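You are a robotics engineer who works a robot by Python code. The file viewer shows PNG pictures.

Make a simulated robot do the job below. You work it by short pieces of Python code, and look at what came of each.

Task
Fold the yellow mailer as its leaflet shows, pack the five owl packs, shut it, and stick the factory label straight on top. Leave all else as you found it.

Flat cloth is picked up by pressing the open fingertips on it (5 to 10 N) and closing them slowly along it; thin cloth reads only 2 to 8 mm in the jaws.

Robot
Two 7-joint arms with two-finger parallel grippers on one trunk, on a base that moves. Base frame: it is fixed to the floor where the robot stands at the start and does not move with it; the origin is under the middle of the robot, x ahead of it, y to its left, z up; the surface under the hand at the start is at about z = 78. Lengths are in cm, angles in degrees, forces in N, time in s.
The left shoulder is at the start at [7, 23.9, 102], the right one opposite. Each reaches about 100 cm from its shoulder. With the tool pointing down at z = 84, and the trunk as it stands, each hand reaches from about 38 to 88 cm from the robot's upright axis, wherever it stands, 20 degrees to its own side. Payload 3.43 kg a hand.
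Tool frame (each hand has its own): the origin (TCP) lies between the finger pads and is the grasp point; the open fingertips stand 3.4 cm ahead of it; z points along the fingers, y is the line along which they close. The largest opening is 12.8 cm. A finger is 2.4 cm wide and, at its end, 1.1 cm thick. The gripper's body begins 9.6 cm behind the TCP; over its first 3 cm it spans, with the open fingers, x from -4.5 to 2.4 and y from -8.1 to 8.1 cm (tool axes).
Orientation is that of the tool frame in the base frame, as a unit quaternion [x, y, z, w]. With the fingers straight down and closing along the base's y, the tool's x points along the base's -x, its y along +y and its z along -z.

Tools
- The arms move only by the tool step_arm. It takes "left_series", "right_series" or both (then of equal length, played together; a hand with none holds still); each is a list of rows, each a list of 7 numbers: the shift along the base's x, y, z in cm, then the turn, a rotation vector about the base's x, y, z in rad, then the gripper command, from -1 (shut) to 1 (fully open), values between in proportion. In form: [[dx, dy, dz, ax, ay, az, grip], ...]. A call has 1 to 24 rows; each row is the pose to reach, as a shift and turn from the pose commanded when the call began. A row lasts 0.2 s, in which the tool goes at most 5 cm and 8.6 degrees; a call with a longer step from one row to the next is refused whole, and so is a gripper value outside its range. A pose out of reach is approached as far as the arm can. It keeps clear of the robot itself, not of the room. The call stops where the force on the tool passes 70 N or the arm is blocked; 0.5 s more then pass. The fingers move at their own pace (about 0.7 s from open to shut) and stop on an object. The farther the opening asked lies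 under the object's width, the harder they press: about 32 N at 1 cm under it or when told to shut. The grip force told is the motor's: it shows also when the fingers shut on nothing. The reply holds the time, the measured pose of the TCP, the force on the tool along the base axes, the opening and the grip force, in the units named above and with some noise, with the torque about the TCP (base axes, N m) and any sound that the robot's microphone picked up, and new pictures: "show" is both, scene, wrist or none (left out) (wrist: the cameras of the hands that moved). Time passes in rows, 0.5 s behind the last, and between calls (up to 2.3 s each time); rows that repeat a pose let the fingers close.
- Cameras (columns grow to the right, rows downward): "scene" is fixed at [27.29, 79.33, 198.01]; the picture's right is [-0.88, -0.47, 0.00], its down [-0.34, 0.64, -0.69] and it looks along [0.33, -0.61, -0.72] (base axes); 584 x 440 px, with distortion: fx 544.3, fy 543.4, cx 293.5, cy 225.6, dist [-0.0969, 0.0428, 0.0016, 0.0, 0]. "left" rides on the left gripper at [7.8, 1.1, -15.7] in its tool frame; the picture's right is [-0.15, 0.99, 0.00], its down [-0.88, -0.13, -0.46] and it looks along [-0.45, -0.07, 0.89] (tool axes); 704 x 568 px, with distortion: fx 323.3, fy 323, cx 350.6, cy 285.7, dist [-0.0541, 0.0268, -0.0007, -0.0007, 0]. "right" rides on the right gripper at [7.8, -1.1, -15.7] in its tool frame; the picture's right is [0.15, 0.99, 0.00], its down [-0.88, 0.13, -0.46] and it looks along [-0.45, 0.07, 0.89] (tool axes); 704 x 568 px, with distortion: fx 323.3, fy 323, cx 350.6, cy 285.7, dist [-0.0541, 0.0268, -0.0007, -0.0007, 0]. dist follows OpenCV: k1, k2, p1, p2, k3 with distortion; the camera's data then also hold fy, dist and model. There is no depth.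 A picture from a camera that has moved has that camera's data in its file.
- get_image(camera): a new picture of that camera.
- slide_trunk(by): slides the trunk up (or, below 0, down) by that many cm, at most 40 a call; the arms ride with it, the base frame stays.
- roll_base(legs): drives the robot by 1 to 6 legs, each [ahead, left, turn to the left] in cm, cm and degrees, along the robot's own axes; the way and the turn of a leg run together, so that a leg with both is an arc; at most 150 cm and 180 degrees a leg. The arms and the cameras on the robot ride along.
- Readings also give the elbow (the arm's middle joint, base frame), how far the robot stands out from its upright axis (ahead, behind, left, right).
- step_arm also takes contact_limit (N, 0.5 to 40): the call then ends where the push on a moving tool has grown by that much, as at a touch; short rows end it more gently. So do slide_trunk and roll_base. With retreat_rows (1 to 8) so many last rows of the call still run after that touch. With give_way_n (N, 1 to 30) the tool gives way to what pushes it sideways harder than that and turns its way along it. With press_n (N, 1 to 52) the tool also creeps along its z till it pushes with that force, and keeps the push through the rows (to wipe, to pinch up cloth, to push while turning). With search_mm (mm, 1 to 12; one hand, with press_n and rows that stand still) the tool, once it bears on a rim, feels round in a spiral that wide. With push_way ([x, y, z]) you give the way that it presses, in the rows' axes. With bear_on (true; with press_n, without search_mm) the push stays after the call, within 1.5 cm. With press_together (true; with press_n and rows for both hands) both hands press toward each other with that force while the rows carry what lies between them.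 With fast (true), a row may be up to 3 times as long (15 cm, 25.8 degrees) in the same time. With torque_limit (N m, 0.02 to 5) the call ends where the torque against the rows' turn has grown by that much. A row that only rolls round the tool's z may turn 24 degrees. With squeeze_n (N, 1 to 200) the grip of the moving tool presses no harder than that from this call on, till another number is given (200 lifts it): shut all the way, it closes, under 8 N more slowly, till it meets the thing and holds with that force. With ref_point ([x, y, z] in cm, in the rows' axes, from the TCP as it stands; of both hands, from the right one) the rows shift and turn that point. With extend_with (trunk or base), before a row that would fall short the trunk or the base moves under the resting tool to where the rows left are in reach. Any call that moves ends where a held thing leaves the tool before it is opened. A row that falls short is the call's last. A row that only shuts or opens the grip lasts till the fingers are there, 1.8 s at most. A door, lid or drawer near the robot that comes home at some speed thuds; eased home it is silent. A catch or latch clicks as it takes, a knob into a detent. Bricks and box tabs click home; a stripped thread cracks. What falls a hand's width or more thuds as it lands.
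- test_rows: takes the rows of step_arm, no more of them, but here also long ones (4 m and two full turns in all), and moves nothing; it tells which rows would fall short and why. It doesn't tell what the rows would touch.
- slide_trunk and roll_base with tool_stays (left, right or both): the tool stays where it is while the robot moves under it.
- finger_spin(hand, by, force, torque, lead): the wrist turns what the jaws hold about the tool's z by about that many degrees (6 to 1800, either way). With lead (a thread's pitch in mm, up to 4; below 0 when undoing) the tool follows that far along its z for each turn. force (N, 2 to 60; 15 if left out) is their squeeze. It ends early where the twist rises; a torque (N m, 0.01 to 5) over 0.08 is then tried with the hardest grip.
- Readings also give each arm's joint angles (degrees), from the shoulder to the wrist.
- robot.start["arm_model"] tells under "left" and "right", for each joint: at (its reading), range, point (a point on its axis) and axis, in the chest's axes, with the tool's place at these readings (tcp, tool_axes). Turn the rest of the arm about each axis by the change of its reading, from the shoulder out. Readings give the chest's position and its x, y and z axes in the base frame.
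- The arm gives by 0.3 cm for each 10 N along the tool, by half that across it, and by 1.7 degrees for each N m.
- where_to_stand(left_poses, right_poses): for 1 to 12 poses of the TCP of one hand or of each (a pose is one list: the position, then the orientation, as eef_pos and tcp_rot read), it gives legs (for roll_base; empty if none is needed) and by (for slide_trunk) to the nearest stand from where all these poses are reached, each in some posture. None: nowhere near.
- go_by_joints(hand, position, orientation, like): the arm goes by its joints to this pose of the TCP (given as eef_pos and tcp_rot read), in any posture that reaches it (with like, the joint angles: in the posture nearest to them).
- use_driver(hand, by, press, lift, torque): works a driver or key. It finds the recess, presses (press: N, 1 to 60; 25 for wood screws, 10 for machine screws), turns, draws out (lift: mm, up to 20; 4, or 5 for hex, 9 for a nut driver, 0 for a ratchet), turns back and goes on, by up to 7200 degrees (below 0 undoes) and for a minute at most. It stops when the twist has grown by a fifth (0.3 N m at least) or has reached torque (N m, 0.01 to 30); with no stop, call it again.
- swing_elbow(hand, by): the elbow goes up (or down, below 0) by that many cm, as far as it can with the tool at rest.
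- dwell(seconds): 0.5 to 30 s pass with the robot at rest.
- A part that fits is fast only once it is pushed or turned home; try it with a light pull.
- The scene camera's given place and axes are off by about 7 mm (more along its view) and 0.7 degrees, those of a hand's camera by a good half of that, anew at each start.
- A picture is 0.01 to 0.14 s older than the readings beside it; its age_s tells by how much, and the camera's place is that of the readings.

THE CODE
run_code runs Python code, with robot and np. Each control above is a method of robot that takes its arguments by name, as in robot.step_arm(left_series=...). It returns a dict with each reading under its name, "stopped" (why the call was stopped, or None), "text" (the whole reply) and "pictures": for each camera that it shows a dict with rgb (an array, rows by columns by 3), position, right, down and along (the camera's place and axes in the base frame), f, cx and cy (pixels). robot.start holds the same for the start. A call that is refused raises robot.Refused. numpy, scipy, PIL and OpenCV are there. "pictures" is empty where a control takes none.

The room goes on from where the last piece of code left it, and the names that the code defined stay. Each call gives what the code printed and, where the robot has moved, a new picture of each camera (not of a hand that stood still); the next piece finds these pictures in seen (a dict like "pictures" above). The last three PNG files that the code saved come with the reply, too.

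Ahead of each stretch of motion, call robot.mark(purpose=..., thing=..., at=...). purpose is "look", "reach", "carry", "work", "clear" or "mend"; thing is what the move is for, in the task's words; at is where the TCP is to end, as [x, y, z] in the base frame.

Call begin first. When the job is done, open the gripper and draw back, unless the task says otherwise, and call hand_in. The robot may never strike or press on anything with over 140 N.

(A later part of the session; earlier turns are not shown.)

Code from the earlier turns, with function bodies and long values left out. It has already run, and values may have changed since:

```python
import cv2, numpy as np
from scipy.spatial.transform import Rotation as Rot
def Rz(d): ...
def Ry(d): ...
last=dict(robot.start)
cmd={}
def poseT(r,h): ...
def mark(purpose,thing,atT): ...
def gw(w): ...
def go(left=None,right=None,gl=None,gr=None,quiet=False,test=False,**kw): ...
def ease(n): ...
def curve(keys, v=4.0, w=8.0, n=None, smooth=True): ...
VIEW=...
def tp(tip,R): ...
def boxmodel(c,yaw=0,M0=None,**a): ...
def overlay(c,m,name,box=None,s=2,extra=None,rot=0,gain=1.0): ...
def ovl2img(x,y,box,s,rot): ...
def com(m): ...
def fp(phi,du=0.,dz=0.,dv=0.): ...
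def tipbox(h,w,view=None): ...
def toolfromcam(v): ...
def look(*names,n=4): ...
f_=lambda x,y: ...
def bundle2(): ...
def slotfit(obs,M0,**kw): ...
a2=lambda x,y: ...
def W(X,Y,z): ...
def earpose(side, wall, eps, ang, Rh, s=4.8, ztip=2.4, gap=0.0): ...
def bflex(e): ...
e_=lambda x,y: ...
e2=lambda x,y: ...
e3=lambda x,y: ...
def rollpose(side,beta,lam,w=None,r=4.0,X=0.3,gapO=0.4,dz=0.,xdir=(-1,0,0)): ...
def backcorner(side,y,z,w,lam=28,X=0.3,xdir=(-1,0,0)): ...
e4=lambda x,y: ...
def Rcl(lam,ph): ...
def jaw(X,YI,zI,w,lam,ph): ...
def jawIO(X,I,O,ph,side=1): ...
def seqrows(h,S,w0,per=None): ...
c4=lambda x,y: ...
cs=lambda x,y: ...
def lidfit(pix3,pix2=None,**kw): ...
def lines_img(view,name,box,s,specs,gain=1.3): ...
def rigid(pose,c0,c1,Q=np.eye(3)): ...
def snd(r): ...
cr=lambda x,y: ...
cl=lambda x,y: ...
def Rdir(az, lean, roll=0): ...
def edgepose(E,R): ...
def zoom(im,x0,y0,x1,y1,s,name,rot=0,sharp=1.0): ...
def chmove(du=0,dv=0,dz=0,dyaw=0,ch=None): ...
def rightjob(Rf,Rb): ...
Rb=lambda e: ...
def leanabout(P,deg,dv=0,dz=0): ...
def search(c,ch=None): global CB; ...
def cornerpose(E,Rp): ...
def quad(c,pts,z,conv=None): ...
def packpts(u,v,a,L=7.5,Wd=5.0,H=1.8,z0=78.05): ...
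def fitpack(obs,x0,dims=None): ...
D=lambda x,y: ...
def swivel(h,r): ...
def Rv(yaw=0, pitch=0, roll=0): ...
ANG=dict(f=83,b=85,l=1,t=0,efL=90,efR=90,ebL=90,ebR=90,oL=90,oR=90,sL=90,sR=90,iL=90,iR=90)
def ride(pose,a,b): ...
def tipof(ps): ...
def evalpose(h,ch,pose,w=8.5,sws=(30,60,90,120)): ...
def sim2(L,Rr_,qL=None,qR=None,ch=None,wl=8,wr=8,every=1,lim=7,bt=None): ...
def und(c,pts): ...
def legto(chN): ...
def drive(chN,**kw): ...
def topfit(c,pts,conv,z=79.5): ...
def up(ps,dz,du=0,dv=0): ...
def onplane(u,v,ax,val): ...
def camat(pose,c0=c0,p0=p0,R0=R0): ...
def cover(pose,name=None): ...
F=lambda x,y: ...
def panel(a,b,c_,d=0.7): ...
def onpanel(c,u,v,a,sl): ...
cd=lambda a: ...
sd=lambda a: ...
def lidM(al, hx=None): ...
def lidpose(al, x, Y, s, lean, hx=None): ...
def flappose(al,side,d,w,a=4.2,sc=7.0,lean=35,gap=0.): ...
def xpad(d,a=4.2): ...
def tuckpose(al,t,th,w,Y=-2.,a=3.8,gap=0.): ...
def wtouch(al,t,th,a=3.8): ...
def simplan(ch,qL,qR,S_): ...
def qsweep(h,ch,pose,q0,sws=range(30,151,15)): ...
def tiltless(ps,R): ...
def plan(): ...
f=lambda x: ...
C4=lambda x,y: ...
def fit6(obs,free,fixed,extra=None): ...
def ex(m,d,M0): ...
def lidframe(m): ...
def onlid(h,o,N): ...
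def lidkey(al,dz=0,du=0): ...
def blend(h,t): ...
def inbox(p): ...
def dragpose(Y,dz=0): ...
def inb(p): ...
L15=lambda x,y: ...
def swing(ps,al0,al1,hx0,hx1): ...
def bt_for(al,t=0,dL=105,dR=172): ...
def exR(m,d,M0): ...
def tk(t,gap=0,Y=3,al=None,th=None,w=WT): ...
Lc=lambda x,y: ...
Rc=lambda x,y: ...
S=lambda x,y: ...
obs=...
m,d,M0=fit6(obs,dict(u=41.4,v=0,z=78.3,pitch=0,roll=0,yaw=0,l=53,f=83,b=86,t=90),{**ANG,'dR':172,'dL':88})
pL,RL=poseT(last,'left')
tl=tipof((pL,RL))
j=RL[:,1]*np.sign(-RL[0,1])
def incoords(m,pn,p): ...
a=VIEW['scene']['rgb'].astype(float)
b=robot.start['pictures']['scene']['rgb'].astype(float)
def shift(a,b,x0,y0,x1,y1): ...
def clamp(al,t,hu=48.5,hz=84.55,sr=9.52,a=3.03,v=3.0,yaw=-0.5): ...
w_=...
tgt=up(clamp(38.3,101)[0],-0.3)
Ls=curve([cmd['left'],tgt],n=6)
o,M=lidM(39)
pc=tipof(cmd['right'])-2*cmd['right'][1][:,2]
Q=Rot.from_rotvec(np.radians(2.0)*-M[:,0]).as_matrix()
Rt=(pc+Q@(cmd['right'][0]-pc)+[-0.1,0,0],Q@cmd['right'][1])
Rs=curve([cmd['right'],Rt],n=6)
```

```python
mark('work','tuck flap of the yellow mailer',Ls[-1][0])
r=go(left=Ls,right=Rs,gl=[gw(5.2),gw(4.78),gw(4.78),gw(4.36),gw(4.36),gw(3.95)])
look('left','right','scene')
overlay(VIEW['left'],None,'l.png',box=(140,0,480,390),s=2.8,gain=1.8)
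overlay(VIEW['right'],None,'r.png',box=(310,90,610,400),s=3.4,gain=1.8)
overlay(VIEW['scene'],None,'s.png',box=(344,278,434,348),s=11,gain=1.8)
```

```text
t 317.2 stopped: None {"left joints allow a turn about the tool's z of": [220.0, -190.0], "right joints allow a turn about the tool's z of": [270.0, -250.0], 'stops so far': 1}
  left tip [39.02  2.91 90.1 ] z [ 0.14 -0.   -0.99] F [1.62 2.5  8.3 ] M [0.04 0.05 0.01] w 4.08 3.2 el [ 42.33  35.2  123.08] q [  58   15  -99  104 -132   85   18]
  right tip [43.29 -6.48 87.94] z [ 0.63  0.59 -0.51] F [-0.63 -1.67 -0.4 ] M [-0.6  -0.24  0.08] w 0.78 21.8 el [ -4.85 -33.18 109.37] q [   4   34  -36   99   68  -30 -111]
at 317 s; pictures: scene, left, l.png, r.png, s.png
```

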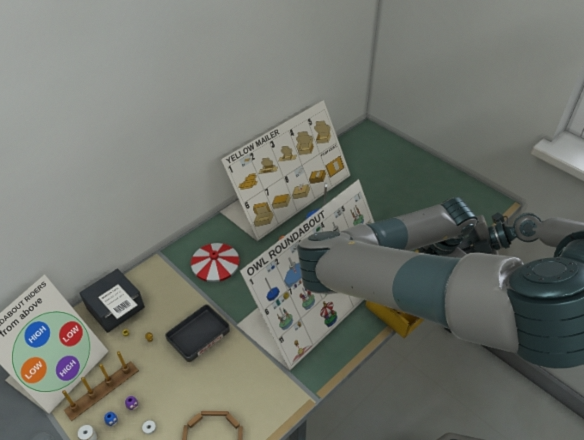

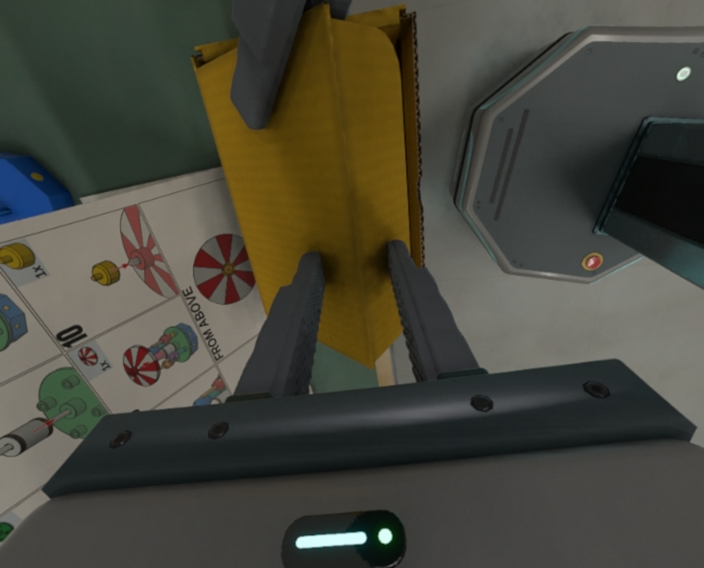

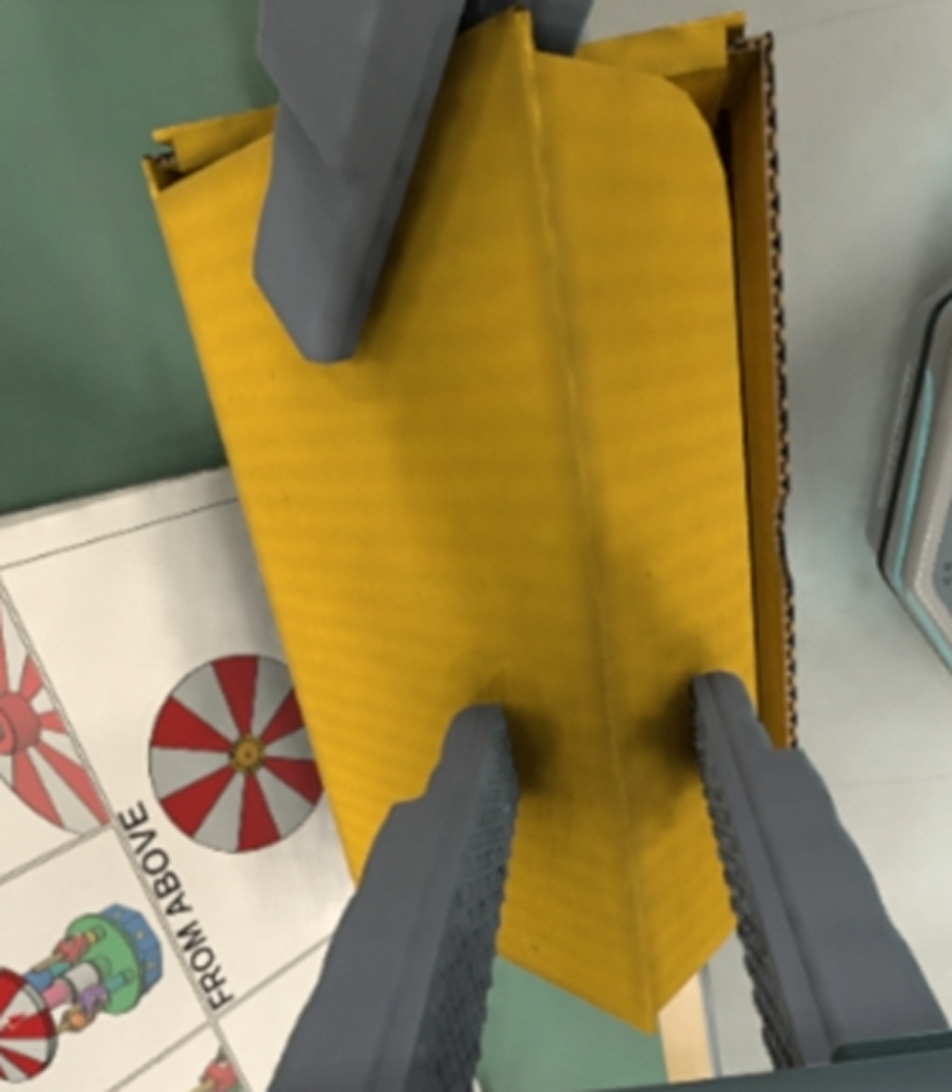

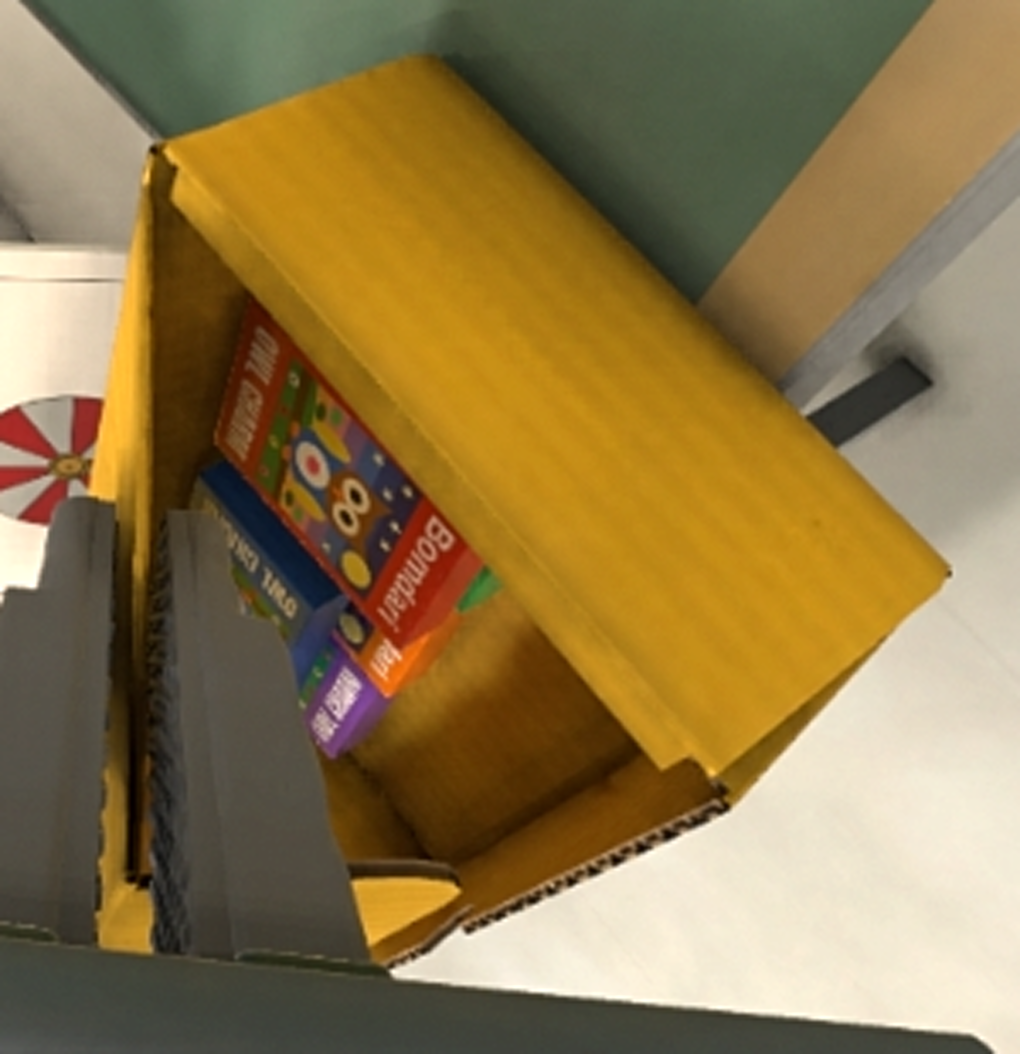

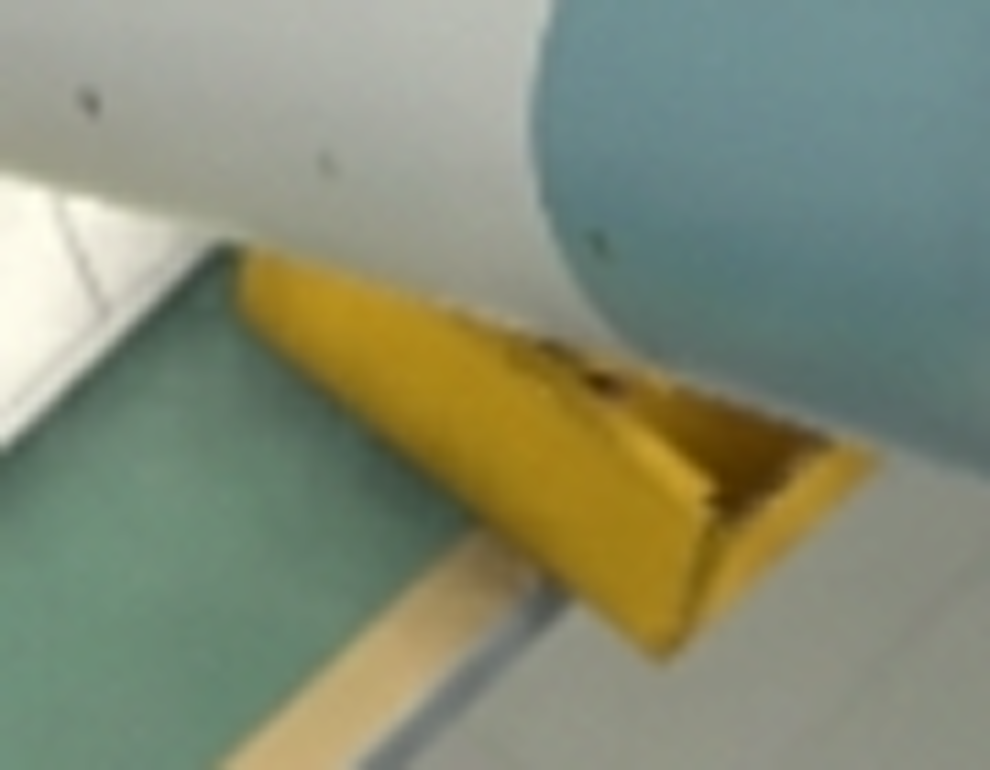

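```python
obs=[('right','oR',1,Rc(428,57)),('right','oR',0,Rc(948,574)),('right','front',8,Rc(728,802)),('right','back',3,Rc(156,150)),('right','oR',2,Rc(170,148)),('right','oR',3,Rc(714,775)),('right','front',7,Rc(467,927)),('right','tuck',6,Rc(442,870)),
('left','back',3,Lc(148,160)),('left','lid',0,Lc(160,193)),('left','lid',3,Lc(523,10)),('left','lid',2,Lc(652,1030)),('left','oR',2,Lc(155,135)),('left','oR',3,Lc(743,17)),('left','front',8,Lc(768,38)),
('left','tuck',6,Lc(700,112)),('left','tuck',5,Lc(727,205)),
('scene','oL',1,S(240,305)),('scene','oL',0,S(663,660)),('scene','front',2,S(725,520))]
m,d,M0=fit6(obs,dict(u=41.4,v=0,z=78.3,pitch=0,roll=0,yaw=0,l=53,f=83,b=86,t=90),{**ANG,'dR':172,'dL':88})
for k in ('base','lid','tuck'): print(k,m[k])
pL,RL=poseT(last,'left'); tl=tipof((pL,RL)); j=RL[:,1]*np.sign(-RL[0,1]); w_=last['left_gripper_width']
print('front edge in tuck',incoords(m,'tuck',tl+w_/2*j),'rear edge in lid',incoords(m,'lid',tl-w_/2*j),'right tip in lid',incoords(m,'lid',tipof(poseT(last,'right'))))
overlay(VIEW['left'],m,'l.png',box=(140,0,480,390),s=2.8,gain=1.8)
overlay(VIEW['right'],m,'r.png',box=(310,90,610,400),s=3.4,gain=1.8)
```

```text
{'u': 41.78, 'v': 0.21, 'z': 78.3, 'pitch': -1.25, 'roll': -0.12, 'yaw': -1.55, 'l': 57.49, 'f': 84.5, 'b': 85.96, 't': 97.15} res [-0.5 -2.9  3.1 -0.2 -2.1  1.8 -0.2  1.5  0.6 -1.8  3.1 -2.4 -2.3  2.3  2.8  1.4 -0.5  0.1 -0.9  1.7 -1.5 -0.9  0.7  3.4 -1.  -0.8  0.1 -1.7 -0.2 -0.6  1.
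  4.2 -1.6  1.8 -1.7  1.3 -0.8  1.7  0.6  1.2] []
base [[ 34.82 -10.6   78.17]
 [ 48.13 -10.96  78.46]
 [ 48.73  11.03  78.42]
 [ 35.42  11.39  78.13]]
lid [[48.47 -9.71 84.72]
 [49.    9.78 84.68]
 [38.45 10.09 92.16]
 [37.92 -9.41 92.2 ]]
tuck [[37.93 -8.96 92.2 ]
 [38.43  9.64 92.16]
 [36.67  9.68 88.87]
 [36.    9.09 87.64]
 [35.69  7.7  87.14]
 [35.3  -6.89 87.17]
 [35.53 -8.3  87.67]
 [36.17 -8.92 88.91]]
front edge in tuck [0.01 2.57 2.67] rear edge in lid [-0.15  2.63  9.64] right tip in lid [ 0.42 -6.68  6.17]
at 317 s; pictures: l.png, r.png
```

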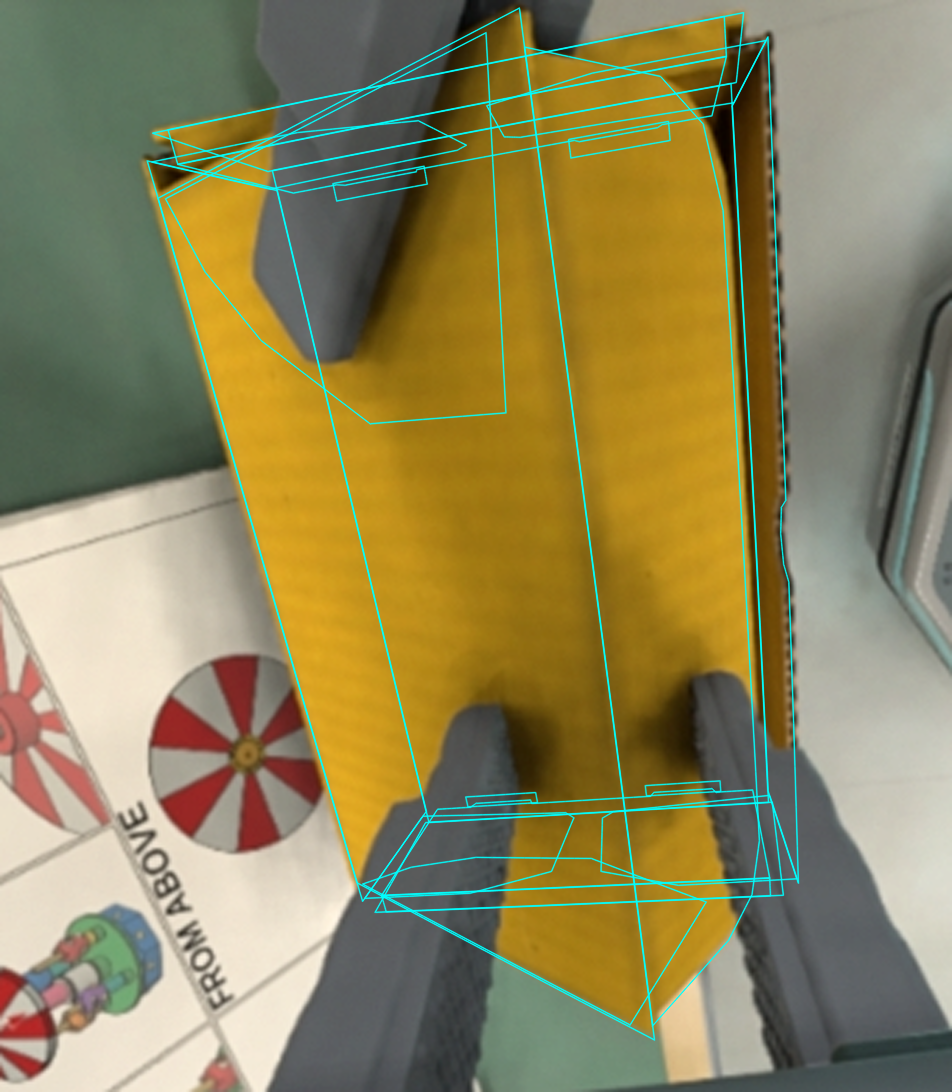

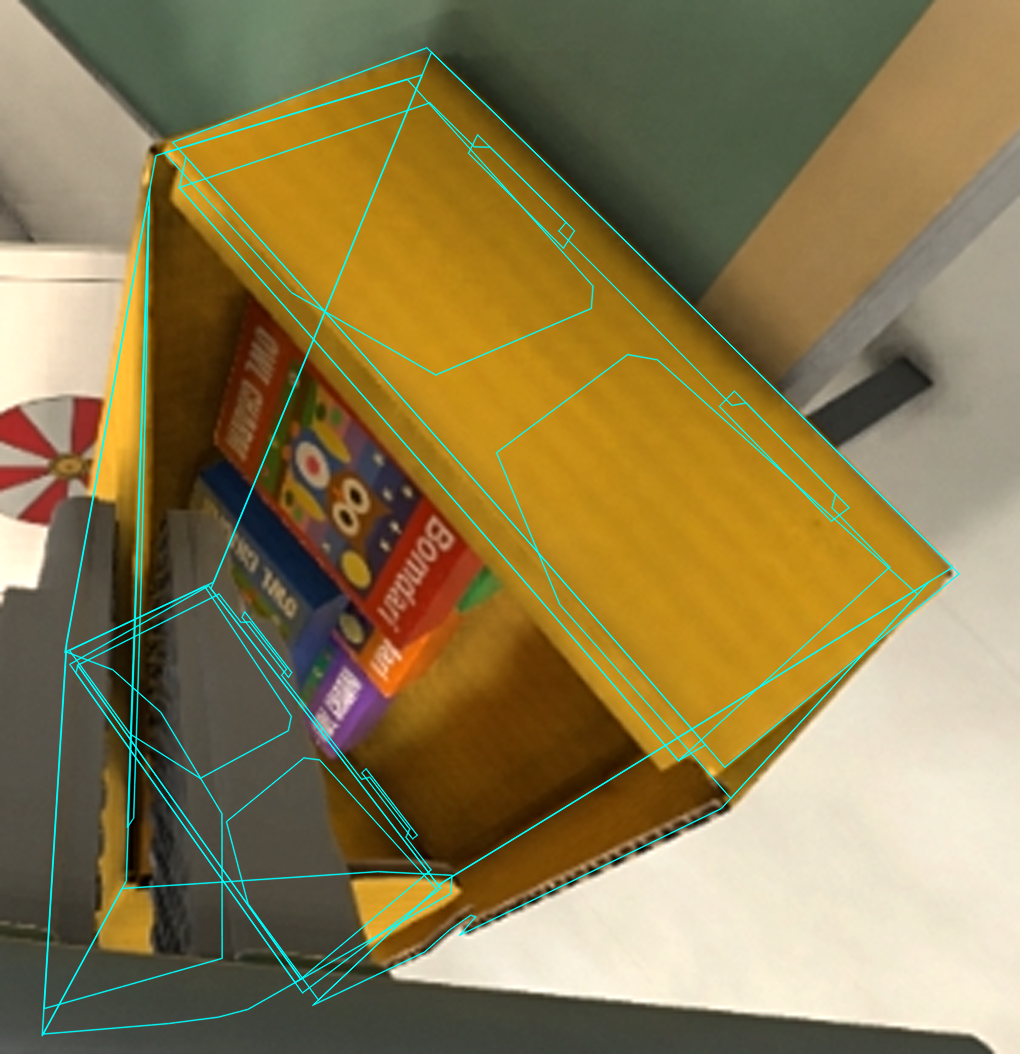

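```python
CB=np.array([41.78,0.2,78.3]); YAW=-1.5; HX=7.05; HZ=6.3; AL=35.4
o,M=lidM(AL)
print('cmd',M.T@(tipof(cmd['right'])-o),'meas',M.T@(tipof(poseT(last,'right'))-o),M.T@cmd['right'][1])
R0=cmd['right'][1]; t0=tipof(cmd['right'])
def rp(dx,dY,ds,R=R0): return tp(t0+M@np.array([dx,dY,ds],float),R)
Rw=Rz(YAW)@Rv(90,18)
wait=tp(W(0.5,-15,6.5),Rw)
Rs=[cmd['right'],cmd['right'],rp(0.45,-0.3,0),rp(0.8,-1.1,0.3),rp(0.8,-2.2,0.8),rp(0.8,-3.4,1.2),rp(0.8,-4.8,1.4),rp(0.8,-6.3,1.4)]
Rs+=curve([Rs[-1],wait],v=2.5,w=7.5)
for p in Rs: print(M.T@(tipof(p)-o),tipof(p))
Lt=tp(tipof(cmd['left'])+[0.12,0,-0.07],Ry(-2.3)@cmd['left'][1])
gR=[-1,-1,gw(2.0),gw(3.6)]+[gw(3.6)]*6+[gw(7)]
sim2([Lt],Rs,wl=4,wr=[.8,.8,2]+[3.6]*8+[7],every=2,bt=bt_for(35.4,100,88,143))
# later: both hands beside the box, carrying it right and forward
def sideL(c,gap=0): return tp(np.array(c)+[1,11.15+1.25+gap,3],Rv(90,-6))
def sideR(c,gap=0): return tp(np.array(c)+[1,-11.15-1.25-gap,3],Rv(90,6))
cs=[(41.8,0.2,78.3),(41.8,-8,78.6),(42,-16,78.6),(47,-19,78.4)]
qL,qR=sim2([Lt],Rs,every=99)
sim2([sideL(c) for c in cs],[sideR(c) for c in cs],qL=qL,qR=qR,wl=7,wr=7)
```

```text
cmd [-0.07 -6.57  6.58] meas [ 0.39 -6.64  6.31] [[ 0.03  1.    0.06]
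 [-0.79 -0.01  0.62]
 [-0.62  0.07 -0.79]]
[-0.07 -6.57  6.58] [43.33 -6.41 88.47]
[-0.07 -6.57  6.58] [43.33 -6.41 88.47]
[ 0.38 -6.87  6.58] [43.06 -6.71 88.1 ]
[ 0.73 -7.67  6.88] [42.6  -7.5  87.99]
[ 0.73 -8.77  7.38] [42.16 -8.58 88.28]
[ 0.73 -9.97  7.78] [41.8  -9.78 88.51]
[  0.73 -11.37   7.98] [ 41.6  -11.17  88.63]
[  0.73 -12.87   7.98] [ 41.56 -12.67  88.63]
[  0.94 -13.01   7.73] [ 41.64 -12.81  88.31]
[  1.33 -13.26   7.3 ] [ 41.76 -13.06  87.74]
[  1.72 -13.52   6.91] [ 41.84 -13.33  87.2 ]
[  2.1  -13.78   6.57] [ 41.9  -13.59  86.69]
[  2.47 -14.05   6.26] [ 41.93 -13.86  86.21]
[  2.83 -14.32   5.99] [ 41.94 -14.13  85.76]
[  3.16 -14.59   5.75] [ 41.93 -14.4   85.36]
[  3.47 -14.86   5.55] [ 41.9  -14.66  84.99]
[  3.63 -15.     5.45] [ 41.89 -14.81  84.8 ]
0  L tip [39.1  3.  89.9] el [ 42.  35. 123.] q [  58   14 -100  105 -135   85   19]  {'box': 0.1}
   R tip [43.3 -6.4 88.5] el [ -5. -33. 109.] q [   5   34  -36   99   69  -31 -110]  {'box': 0.0}
   pair 7.2
2  R tip [43.1 -6.7 88.1] el [ -5. -34. 109.] q [   5   34  -37   98   70  -30 -111]  {'box': 0.1}
   pair 7.7
4  R tip [42.2 -8.6 88.3] el [ -6. -35. 110.] q [   4   36  -36   99   74  -30 -114]  {'box': 0.9}
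   pair 8.8
6  R tip [ 41.6 -11.2  88.6] el [ -6. -37. 112.] q [   4   39  -35   98   80  -29 -119]  {'box': 1.3}
   pair 10.3
8  R tip [ 41.6 -12.8  88.3] el [ -6. -38. 112.] q [   5   41  -36   98   77  -32 -113]  {'box': 2.4}
   pair 11.4
10  R tip [ 41.8 -13.3  87.2] el [ -3. -38. 113.] q [ 11  40 -39 100  63 -44 -90]  {'box': 2.2}
   pair 11.1
12  R tip [ 41.9 -13.9  86.2] el [  2. -37. 113.] q [ 17  38 -41  99  58 -59 -78]  {'table': 6.1, 'box': 2.2}
   pair 11.1
14  R tip [ 41.9 -14.4  85.4] el [  6. -36. 113.] q [ 24  34 -44  94  57 -72 -70]  {'table': 6.3, 'box': 2.6}
   pair 10.3
16  R tip [ 41.9 -14.8  84.8] el [ 10. -35. 114.] q [ 29  31 -47  88  58 -81 -66]  {'table': 6.4, 'box': 2.9}
   pair 9.5
0  L tip [39.1  3.  89.9] el [ 42.  35. 123.] q [  58   14 -100  105 -135   85   19]  {'box': 0.1}
   R tip [43.3 -6.4 88.5] el [ -5. -33. 109.] q [   5   34  -36   99   69  -31 -110]  {'table': 6.0, 'box': 0.1}
   pair 7.2
16  R tip [ 41.9 -14.8  84.8] el [ 10. -35. 114.] q [ 29  31 -47  88  58 -81 -66]  {'table': 6.4, 'box': 2.5}
   pair 9.5
0  L tip [42.8 12.6 81.3] el [ 40.  46. 122.] q [  54   29 -100   96 -127   63    0]  {'table': 3.1, 'owlleaf': 3.3, 'box': 0.1}
   R tip [ 42.8 -12.2  81.3] el [ 13. -31. 112.] q [ 31  24 -54  85  44 -84 -59]  {'table': 3.1, 'box': 0.1}
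   pair 13.3
1  L tip [42.8  4.4 81.6] el [ 41.  39. 121.] q [  54   18  -99   88 -125   65    2]  {'table': 3.4, 'owlleaf': 3.5, 'box': 0.1}
   R tip [ 42.8 -20.4  81.6] el [ 12. -35. 114.] q [ 32  31 -52  83  49 -82 -67]  {'table': 3.4}
   pair 13.3
2  L tip [43.  -3.6 81.6] el [ 40.  31. 121.] q [  55    8  -98   77 -123   66    0]  {'table': 3.4, 'owlleaf': 3.3, 'box': 0.1}
   R tip [ 43.  -28.4  81.6] el [ 11. -38. 116.] q [ 33  35 -49  77  53 -79 -76]  {'table': 3.4}
   pair 13.3
3  L tip [48.  -6.6 81.4] el [ 40.  26. 122.] q [  56    2  -96   62 -117   63  -10]  {'table': 3.2, 'owlleaf': 2.0, 'box': 0.1}
   R tip [ 48.  -31.4  81.4] el [ 16. -36. 118.] q [ 39  31 -50  62  55 -77 -84]  {'table': 3.2}
   pair 13.3
at 317 s; pictures: none, as the robot has not moved
```

```python
mark('clear','dust flap of the yellow mailer',Rs[-1][0])
Lh=curve([cmd['left'],Lt],n=2)
r=go(left=Lh,right=Rs,gl=[gw(3.95),gw(3.6)],gr=gR)
look('left','right','scene')
overlay(VIEW['left'],None,'l.png',box=(140,0,480,390),s=2.8,gain=1.8)
overlay(VIEW['right'],None,'r.png',s=1.5,gain=1.5)
overlay(VIEW['scene'],None,'s.png',box=(344,278,434,348),s=11,gain=1.8)
```

```text
t 321.1 stopped: None {"left joints allow a turn about the tool's z of": [220.0, -190.0], "right joints allow a turn about the tool's z of": [270.0, -110.0], 'stops so far': 1}
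  left tip [38.92  2.92 89.8 ] z [ 0.18  0.   -0.98] F [-0.63  0.33  1.8 ] M [ 0.04 -0.02 -0.01] w 3.86 5.7 el [ 42.25  35.26 122.86] q [  58   14 -100  105 -135   86   20]
  right tip [ 41.83 -14.89  84.43] z [ 0.01  0.31 -0.95] F [0.86 0.27 0.5 ] M [ 0.01 -0.04 -0.01] w 7.05 0.0 el [  9.46 -34.42 113.21] q [ 28  31 -46  89  57 -81 -66]
at 321 s; pictures: scene, right, left, l.png, r.png, s.png
```

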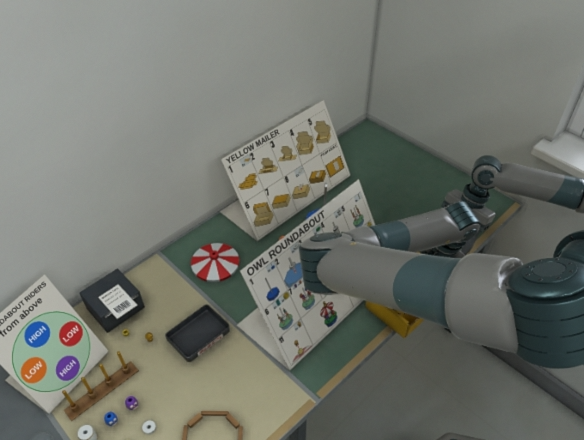

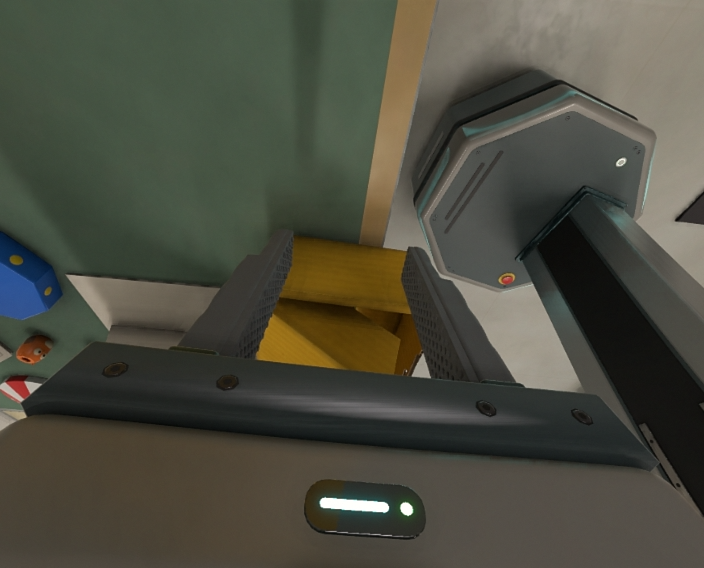

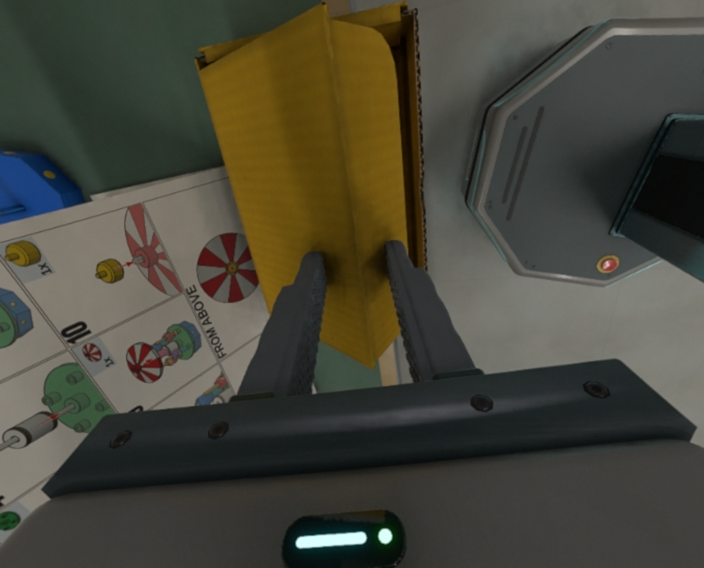

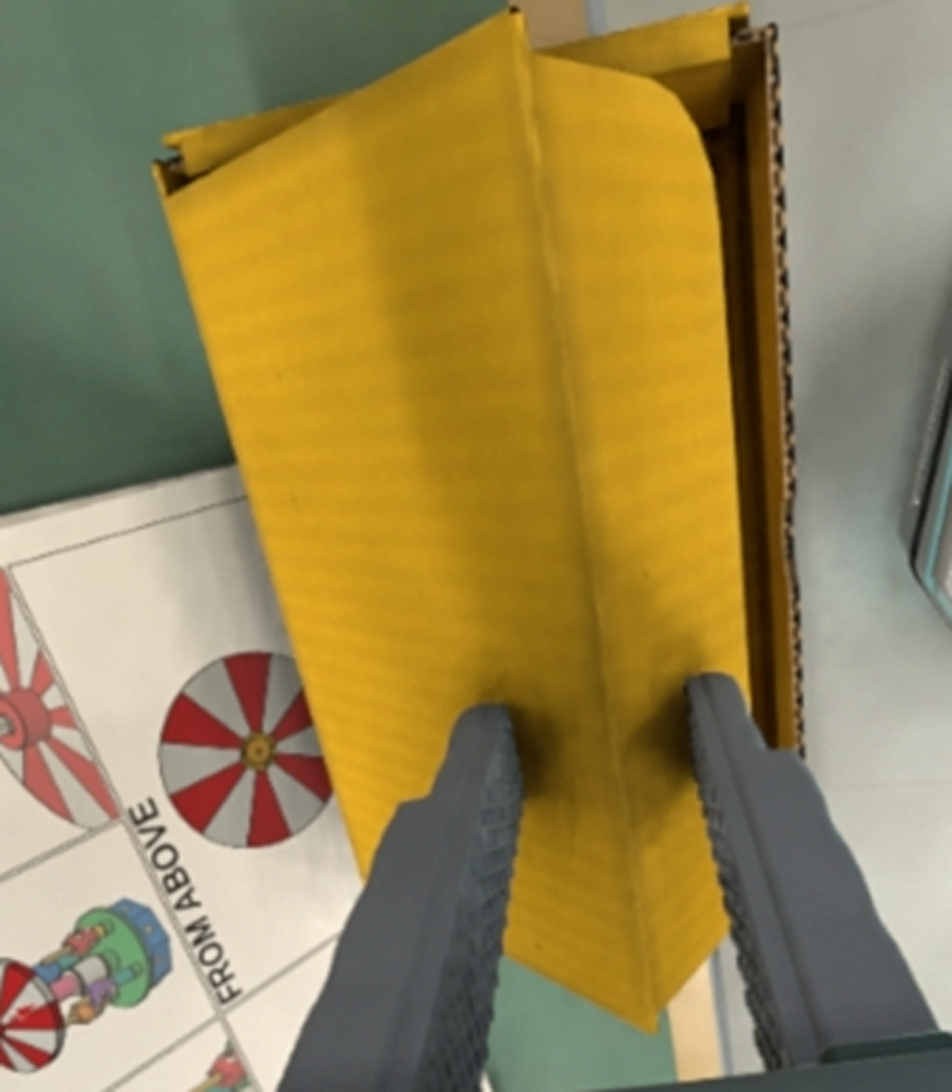

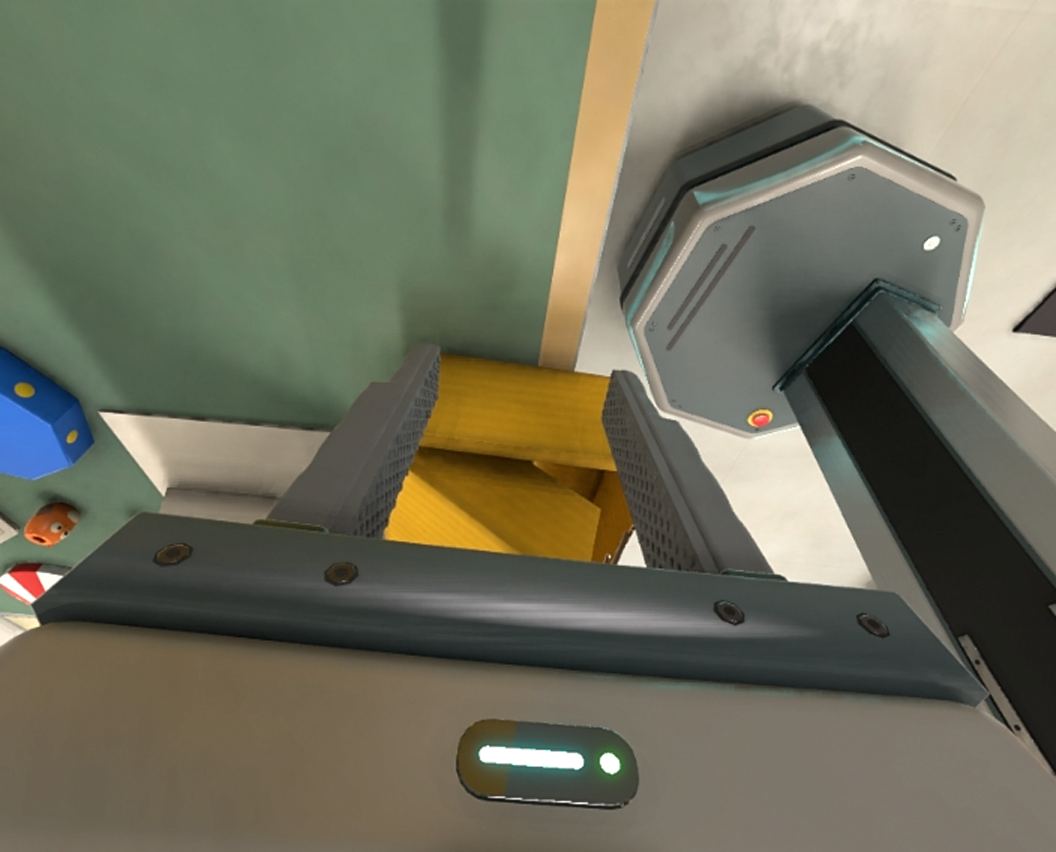

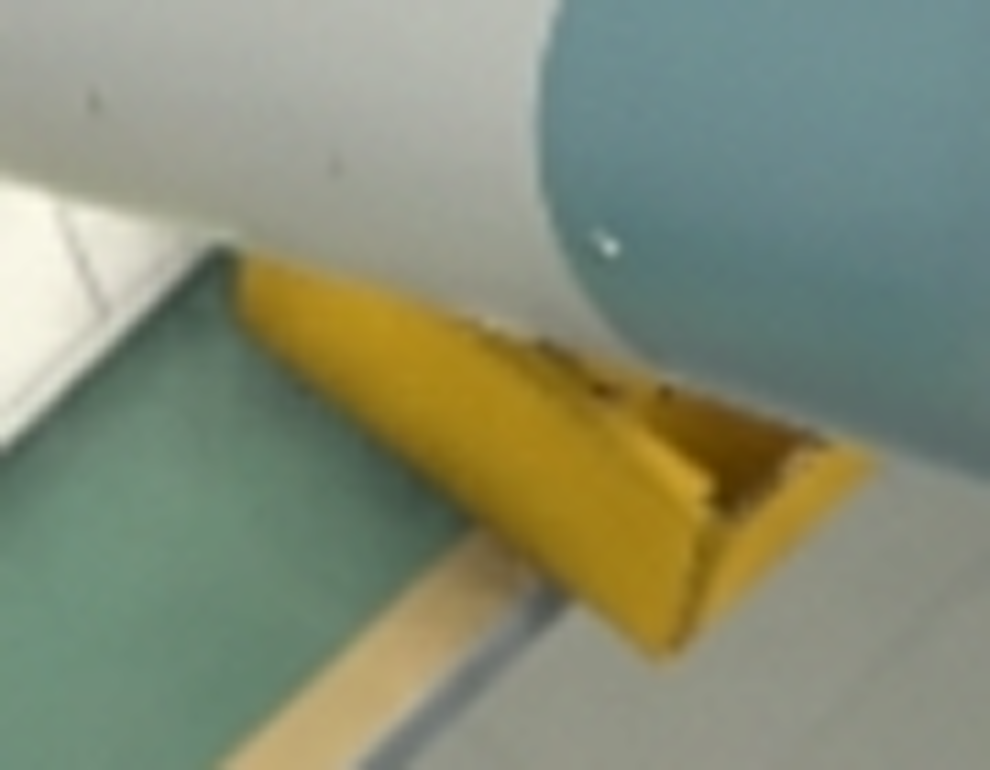

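```python
R15=lambda x,y:((x+.5)/1.5-.5,(y+.5)/1.5-.5)
obs=[('left','back',3,Lc(158,163)),('left','lid',0,Lc(170,197)),('left','lid',3,Lc(520,10)),('left','lid',2,Lc(654,1030)),('left','oR',2,Lc(165,138)),('left','oR',3,Lc(747,9)),('left','front',8,Lc(773,28)),
('left','tuck',6,Lc(690,115)),('left','tuck',5,Lc(716,205)),('right','dR',3,R15(533,463)),('right','dR',4,R15(600,508)),
('scene','oL',1,S(238,308)),('scene','oL',0,S(661,660)),('scene','front',2,S(722,520))]
m,d,M0=fit6(obs,dict(u=41.4,v=0,yaw=0,l=53,f=83,b=86,t=90,dR=90),{**ANG,'dL':88,'z':78.25})
for k in ('base','lid','tuck'): print(k,m[k])
pL,RL=poseT(last,'left'); tl=tipof((pL,RL)); j=RL[:,1]*np.sign(-RL[0,1]); w_=last['left_gripper_width']
print('front edge in tuck',incoords(m,'tuck',tl+w_/2*j),'rear edge in lid',incoords(m,'lid',tl-w_/2*j))
hp=(m['lid'][0]+m['lid'][1])/2; hy=(m['lid'][1]-m['lid'][0])/19.5; ALn=180-d['l']-d['b']; print(hp,hy,ALn,'cmd',tipof(cmd['left']),tl)
def about(ps,deg,hp=hp,hy=hy):
    Q=Rot.from_rotvec(-np.radians(deg)*hy).as_matrix(); return (hp+Q@(ps[0]-hp),Q@ps[1])
Mi=np.linalg.inv(M0)
for al in (26,24,22,20,18,16):
    mm=boxmodel(None,M0=M0,**{**d,'l':180-al-d['b']}); ps=about((pL,RL),ALn-al); jj=ps[1][:,1]*np.sign(-ps[1][0,1])
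    print(al,'tuck edge',inbox(mm['tuck'][4])[[0,2]],'wall top',inbox(mm['front'][2])[[0,2]],'front finger',inbox(tipof(ps)+w_/2*jj)[[0,2]],inbox(tipof(ps)+(w_/2+1.1)*jj)[[0,2]],'rear',inbox(tipof(ps)-w_/2*jj)[[0,2]])
Ls=[about(cmd['left'],(ALn-17)*t) for t in ease(7)]
go(left=Ls,test=True); sim2(Ls,None,wl=4,wr=7,every=3)
overlay(VIEW['left'],m,'l.png',box=(140,0,480,390),s=2.8,gain=1.8)
overlay(VIEW['right'],m,'r.png',box=(230,190,480,400),s=4,gain=1.5)
```

```text
{'u': 41.83, 'v': 0.27, 'yaw': -1.55, 'l': 58.67, 'f': 84.37, 'b': 86.87, 't': 100.33, 'dR': 98.46} res [ 1.  -0.7  0.5  0.4 -0.4 -1.2  0.9  2.4 -1.  -1.2 -0.1 -2.8 -0.3 -0.9  1.8  3.2 -0.5  1.7 -4.  -2.2  0.8  1.4 -1.9  1.4 -0.9  1.4  0.3  0.5] []
base [[ 34.88 -10.55  78.25]
 [ 48.19 -10.91  78.25]
 [ 48.79  11.08  78.25]
 [ 35.47  11.44  78.25]]
lid [[48.57 -9.67 84.51]
 [49.1   9.82 84.51]
 [38.43 10.11 91.83]
 [37.9  -9.38 91.83]]
tuck [[37.92 -8.93 91.83]
 [38.42  9.66 91.83]
 [36.9   9.7  88.43]
 [36.31  9.12 87.15]
 [36.04  7.73 86.63]
 [35.64 -6.87 86.63]
 [35.84 -8.27 87.15]
 [36.39 -8.89 88.43]]
front edge in tuck [-0.14  2.54  2.67] rear edge in lid [-0.06  2.6   9.86]
[48.83  0.08 84.51] [0.03 1.   0.  ] 34.46069567092786 cmd [39.09  3.   89.89] [38.92  2.92 89.8 ]
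26 tuck edge [-6.17  6.45] wall top [-7.28  6.31] front finger [-5.48  9.4 ] [-6.53  9.04] rear [-1.83 10.64]
24 tuck edge [-6.17  5.99] wall top [-7.28  6.31] front finger [-5.59  8.96] [-6.61  8.57] rear [-1.98 10.33]
22 tuck edge [-6.15  5.53] wall top [-7.28  6.31] front finger [-5.67  8.52] [-6.69  8.09] rear [-2.11 10.01]
20 tuck edge [-6.11  5.07] wall top [-7.28  6.31] front finger [-5.74  8.07] [-6.74  7.61] rear [-2.24  9.69]
18 tuck edge [-6.06  4.61] wall top [-7.28  6.31] front finger [-5.8   7.63] [-6.78  7.13] rear [-2.35  9.37]
16 tuck edge [-6.    4.16] wall top [-7.28  6.31] front finger [-5.84  7.18] [-6.8   6.65] rear [-2.46  9.04]
test: every row is in reach
0  L tip [38.9  3.  89.6] el [ 42.  35. 123.] q [  58   14 -101  105 -137   86   21]  {'box': 1.5}
   pair 9.3
3  L tip [38.3  3.  88.1] el [ 41.  34. 121.] q [  55   12 -106  106 -148   90   27]  {'box': 2.6}
   pair 9.2
6  L tip [37.9  3.  86.7] el [ 40.  33. 119.] q [  53   10 -110  106 -157   93   31]  {'box': 1.2}
   pair 9.7
at 321 s; pictures: scene, l.png, r.png
```

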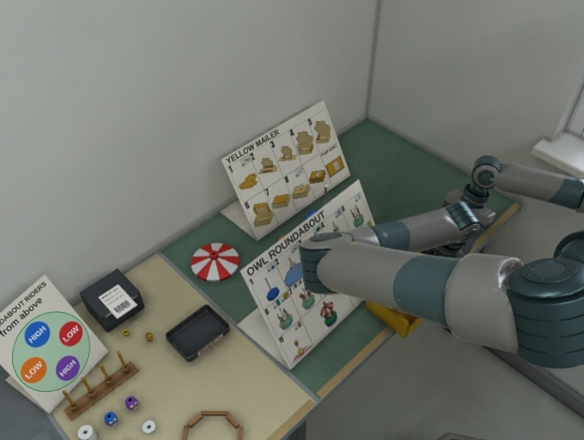

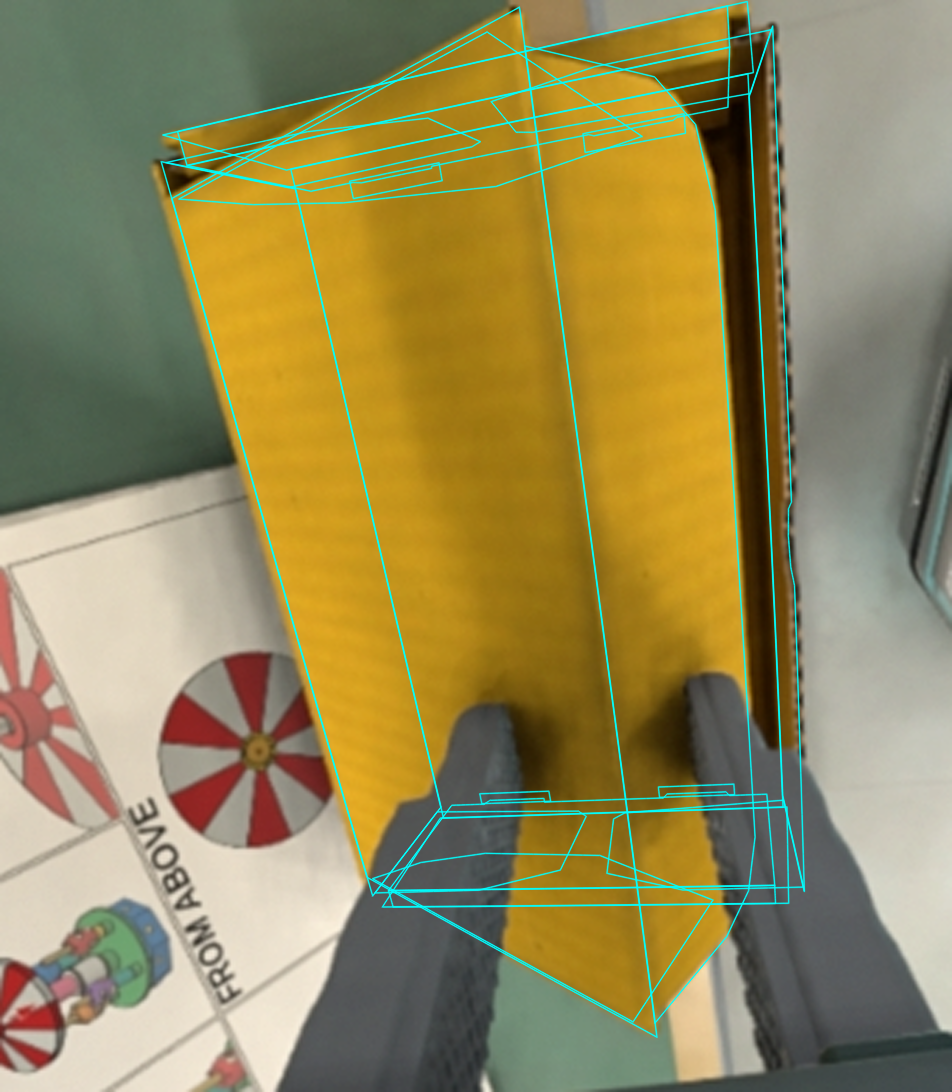

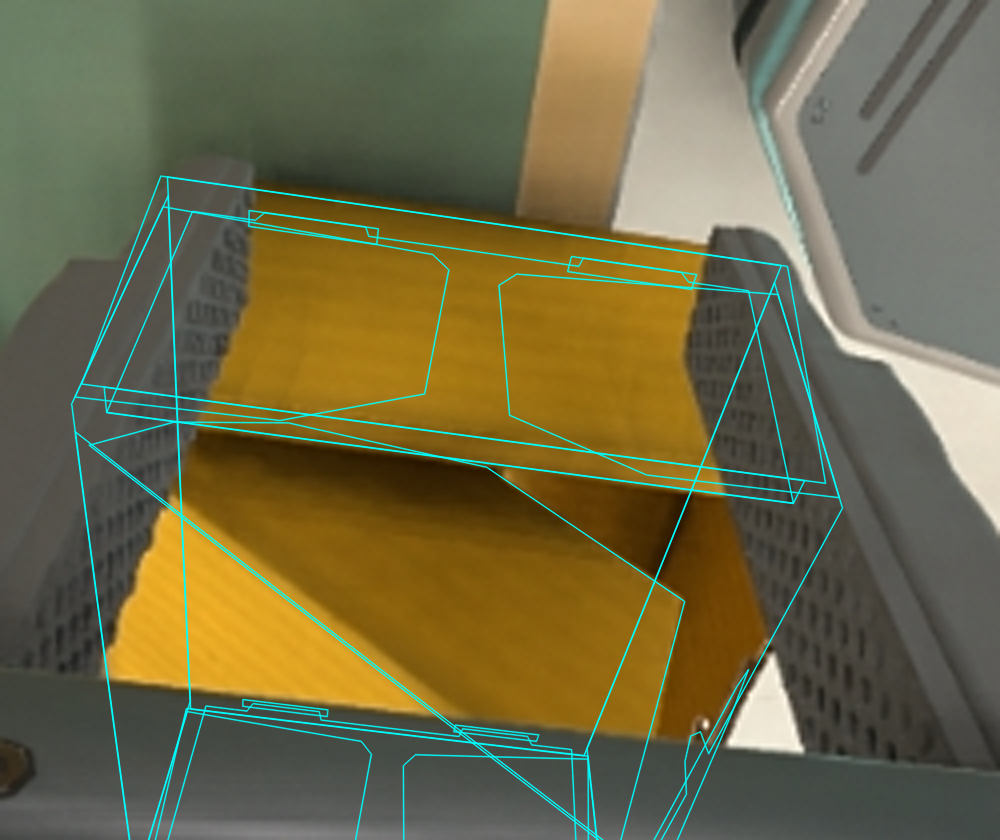

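```python
mark('work','lid of the yellow mailer',Ls[-1][0])
r=go(left=Ls)
look('left','right','scene')
m=boxmodel(None,M0=M0,**{**d,'l':180-17-d['b']})
overlay(VIEW['left'],m,'l.png',box=(140,0,480,390),s=2.8,gain=1.8)
overlay(VIEW['right'],None,'r.png',box=(230,190,480,400),s=4,gain=1.5)
overlay(VIEW['scene'],None,'s.png',box=(344,278,434,348),s=11,gain=1.8)
```

```text
t 323.1 stopped: stopped in row 7 (left hand): the held thing left the tool; the commanded pose is now the measured one {"left joints allow a turn about the tool's z of": [240.0, -150.0], 'stops so far': 1, 'stopped in row 7 (left hand)': 'the held thing left the tool; the commanded pose is now the measured one'}
  left tip [37.8   2.92 86.83] z [ 0.44 -0.01 -0.9 ] F [ 0.29  0.41 -0.1 ] M [0.   0.03 0.01] w 3.29 0.3 el [ 39.86  32.74 119.47] q [  54   10 -110  106 -155   92   31]
  right tip [ 41.88 -14.86  84.46] z [ 0.01  0.31 -0.95] F [0.27 0.82 0.3 ] M [-0.05 -0.02 -0.01] w 7.05 0.1 el [  9.67 -34.85 113.28] q [ 28  31 -46  89  57 -81 -66]
  synced left
at 323 s; pictures: scene, left, l.png, r.png, s.png
```

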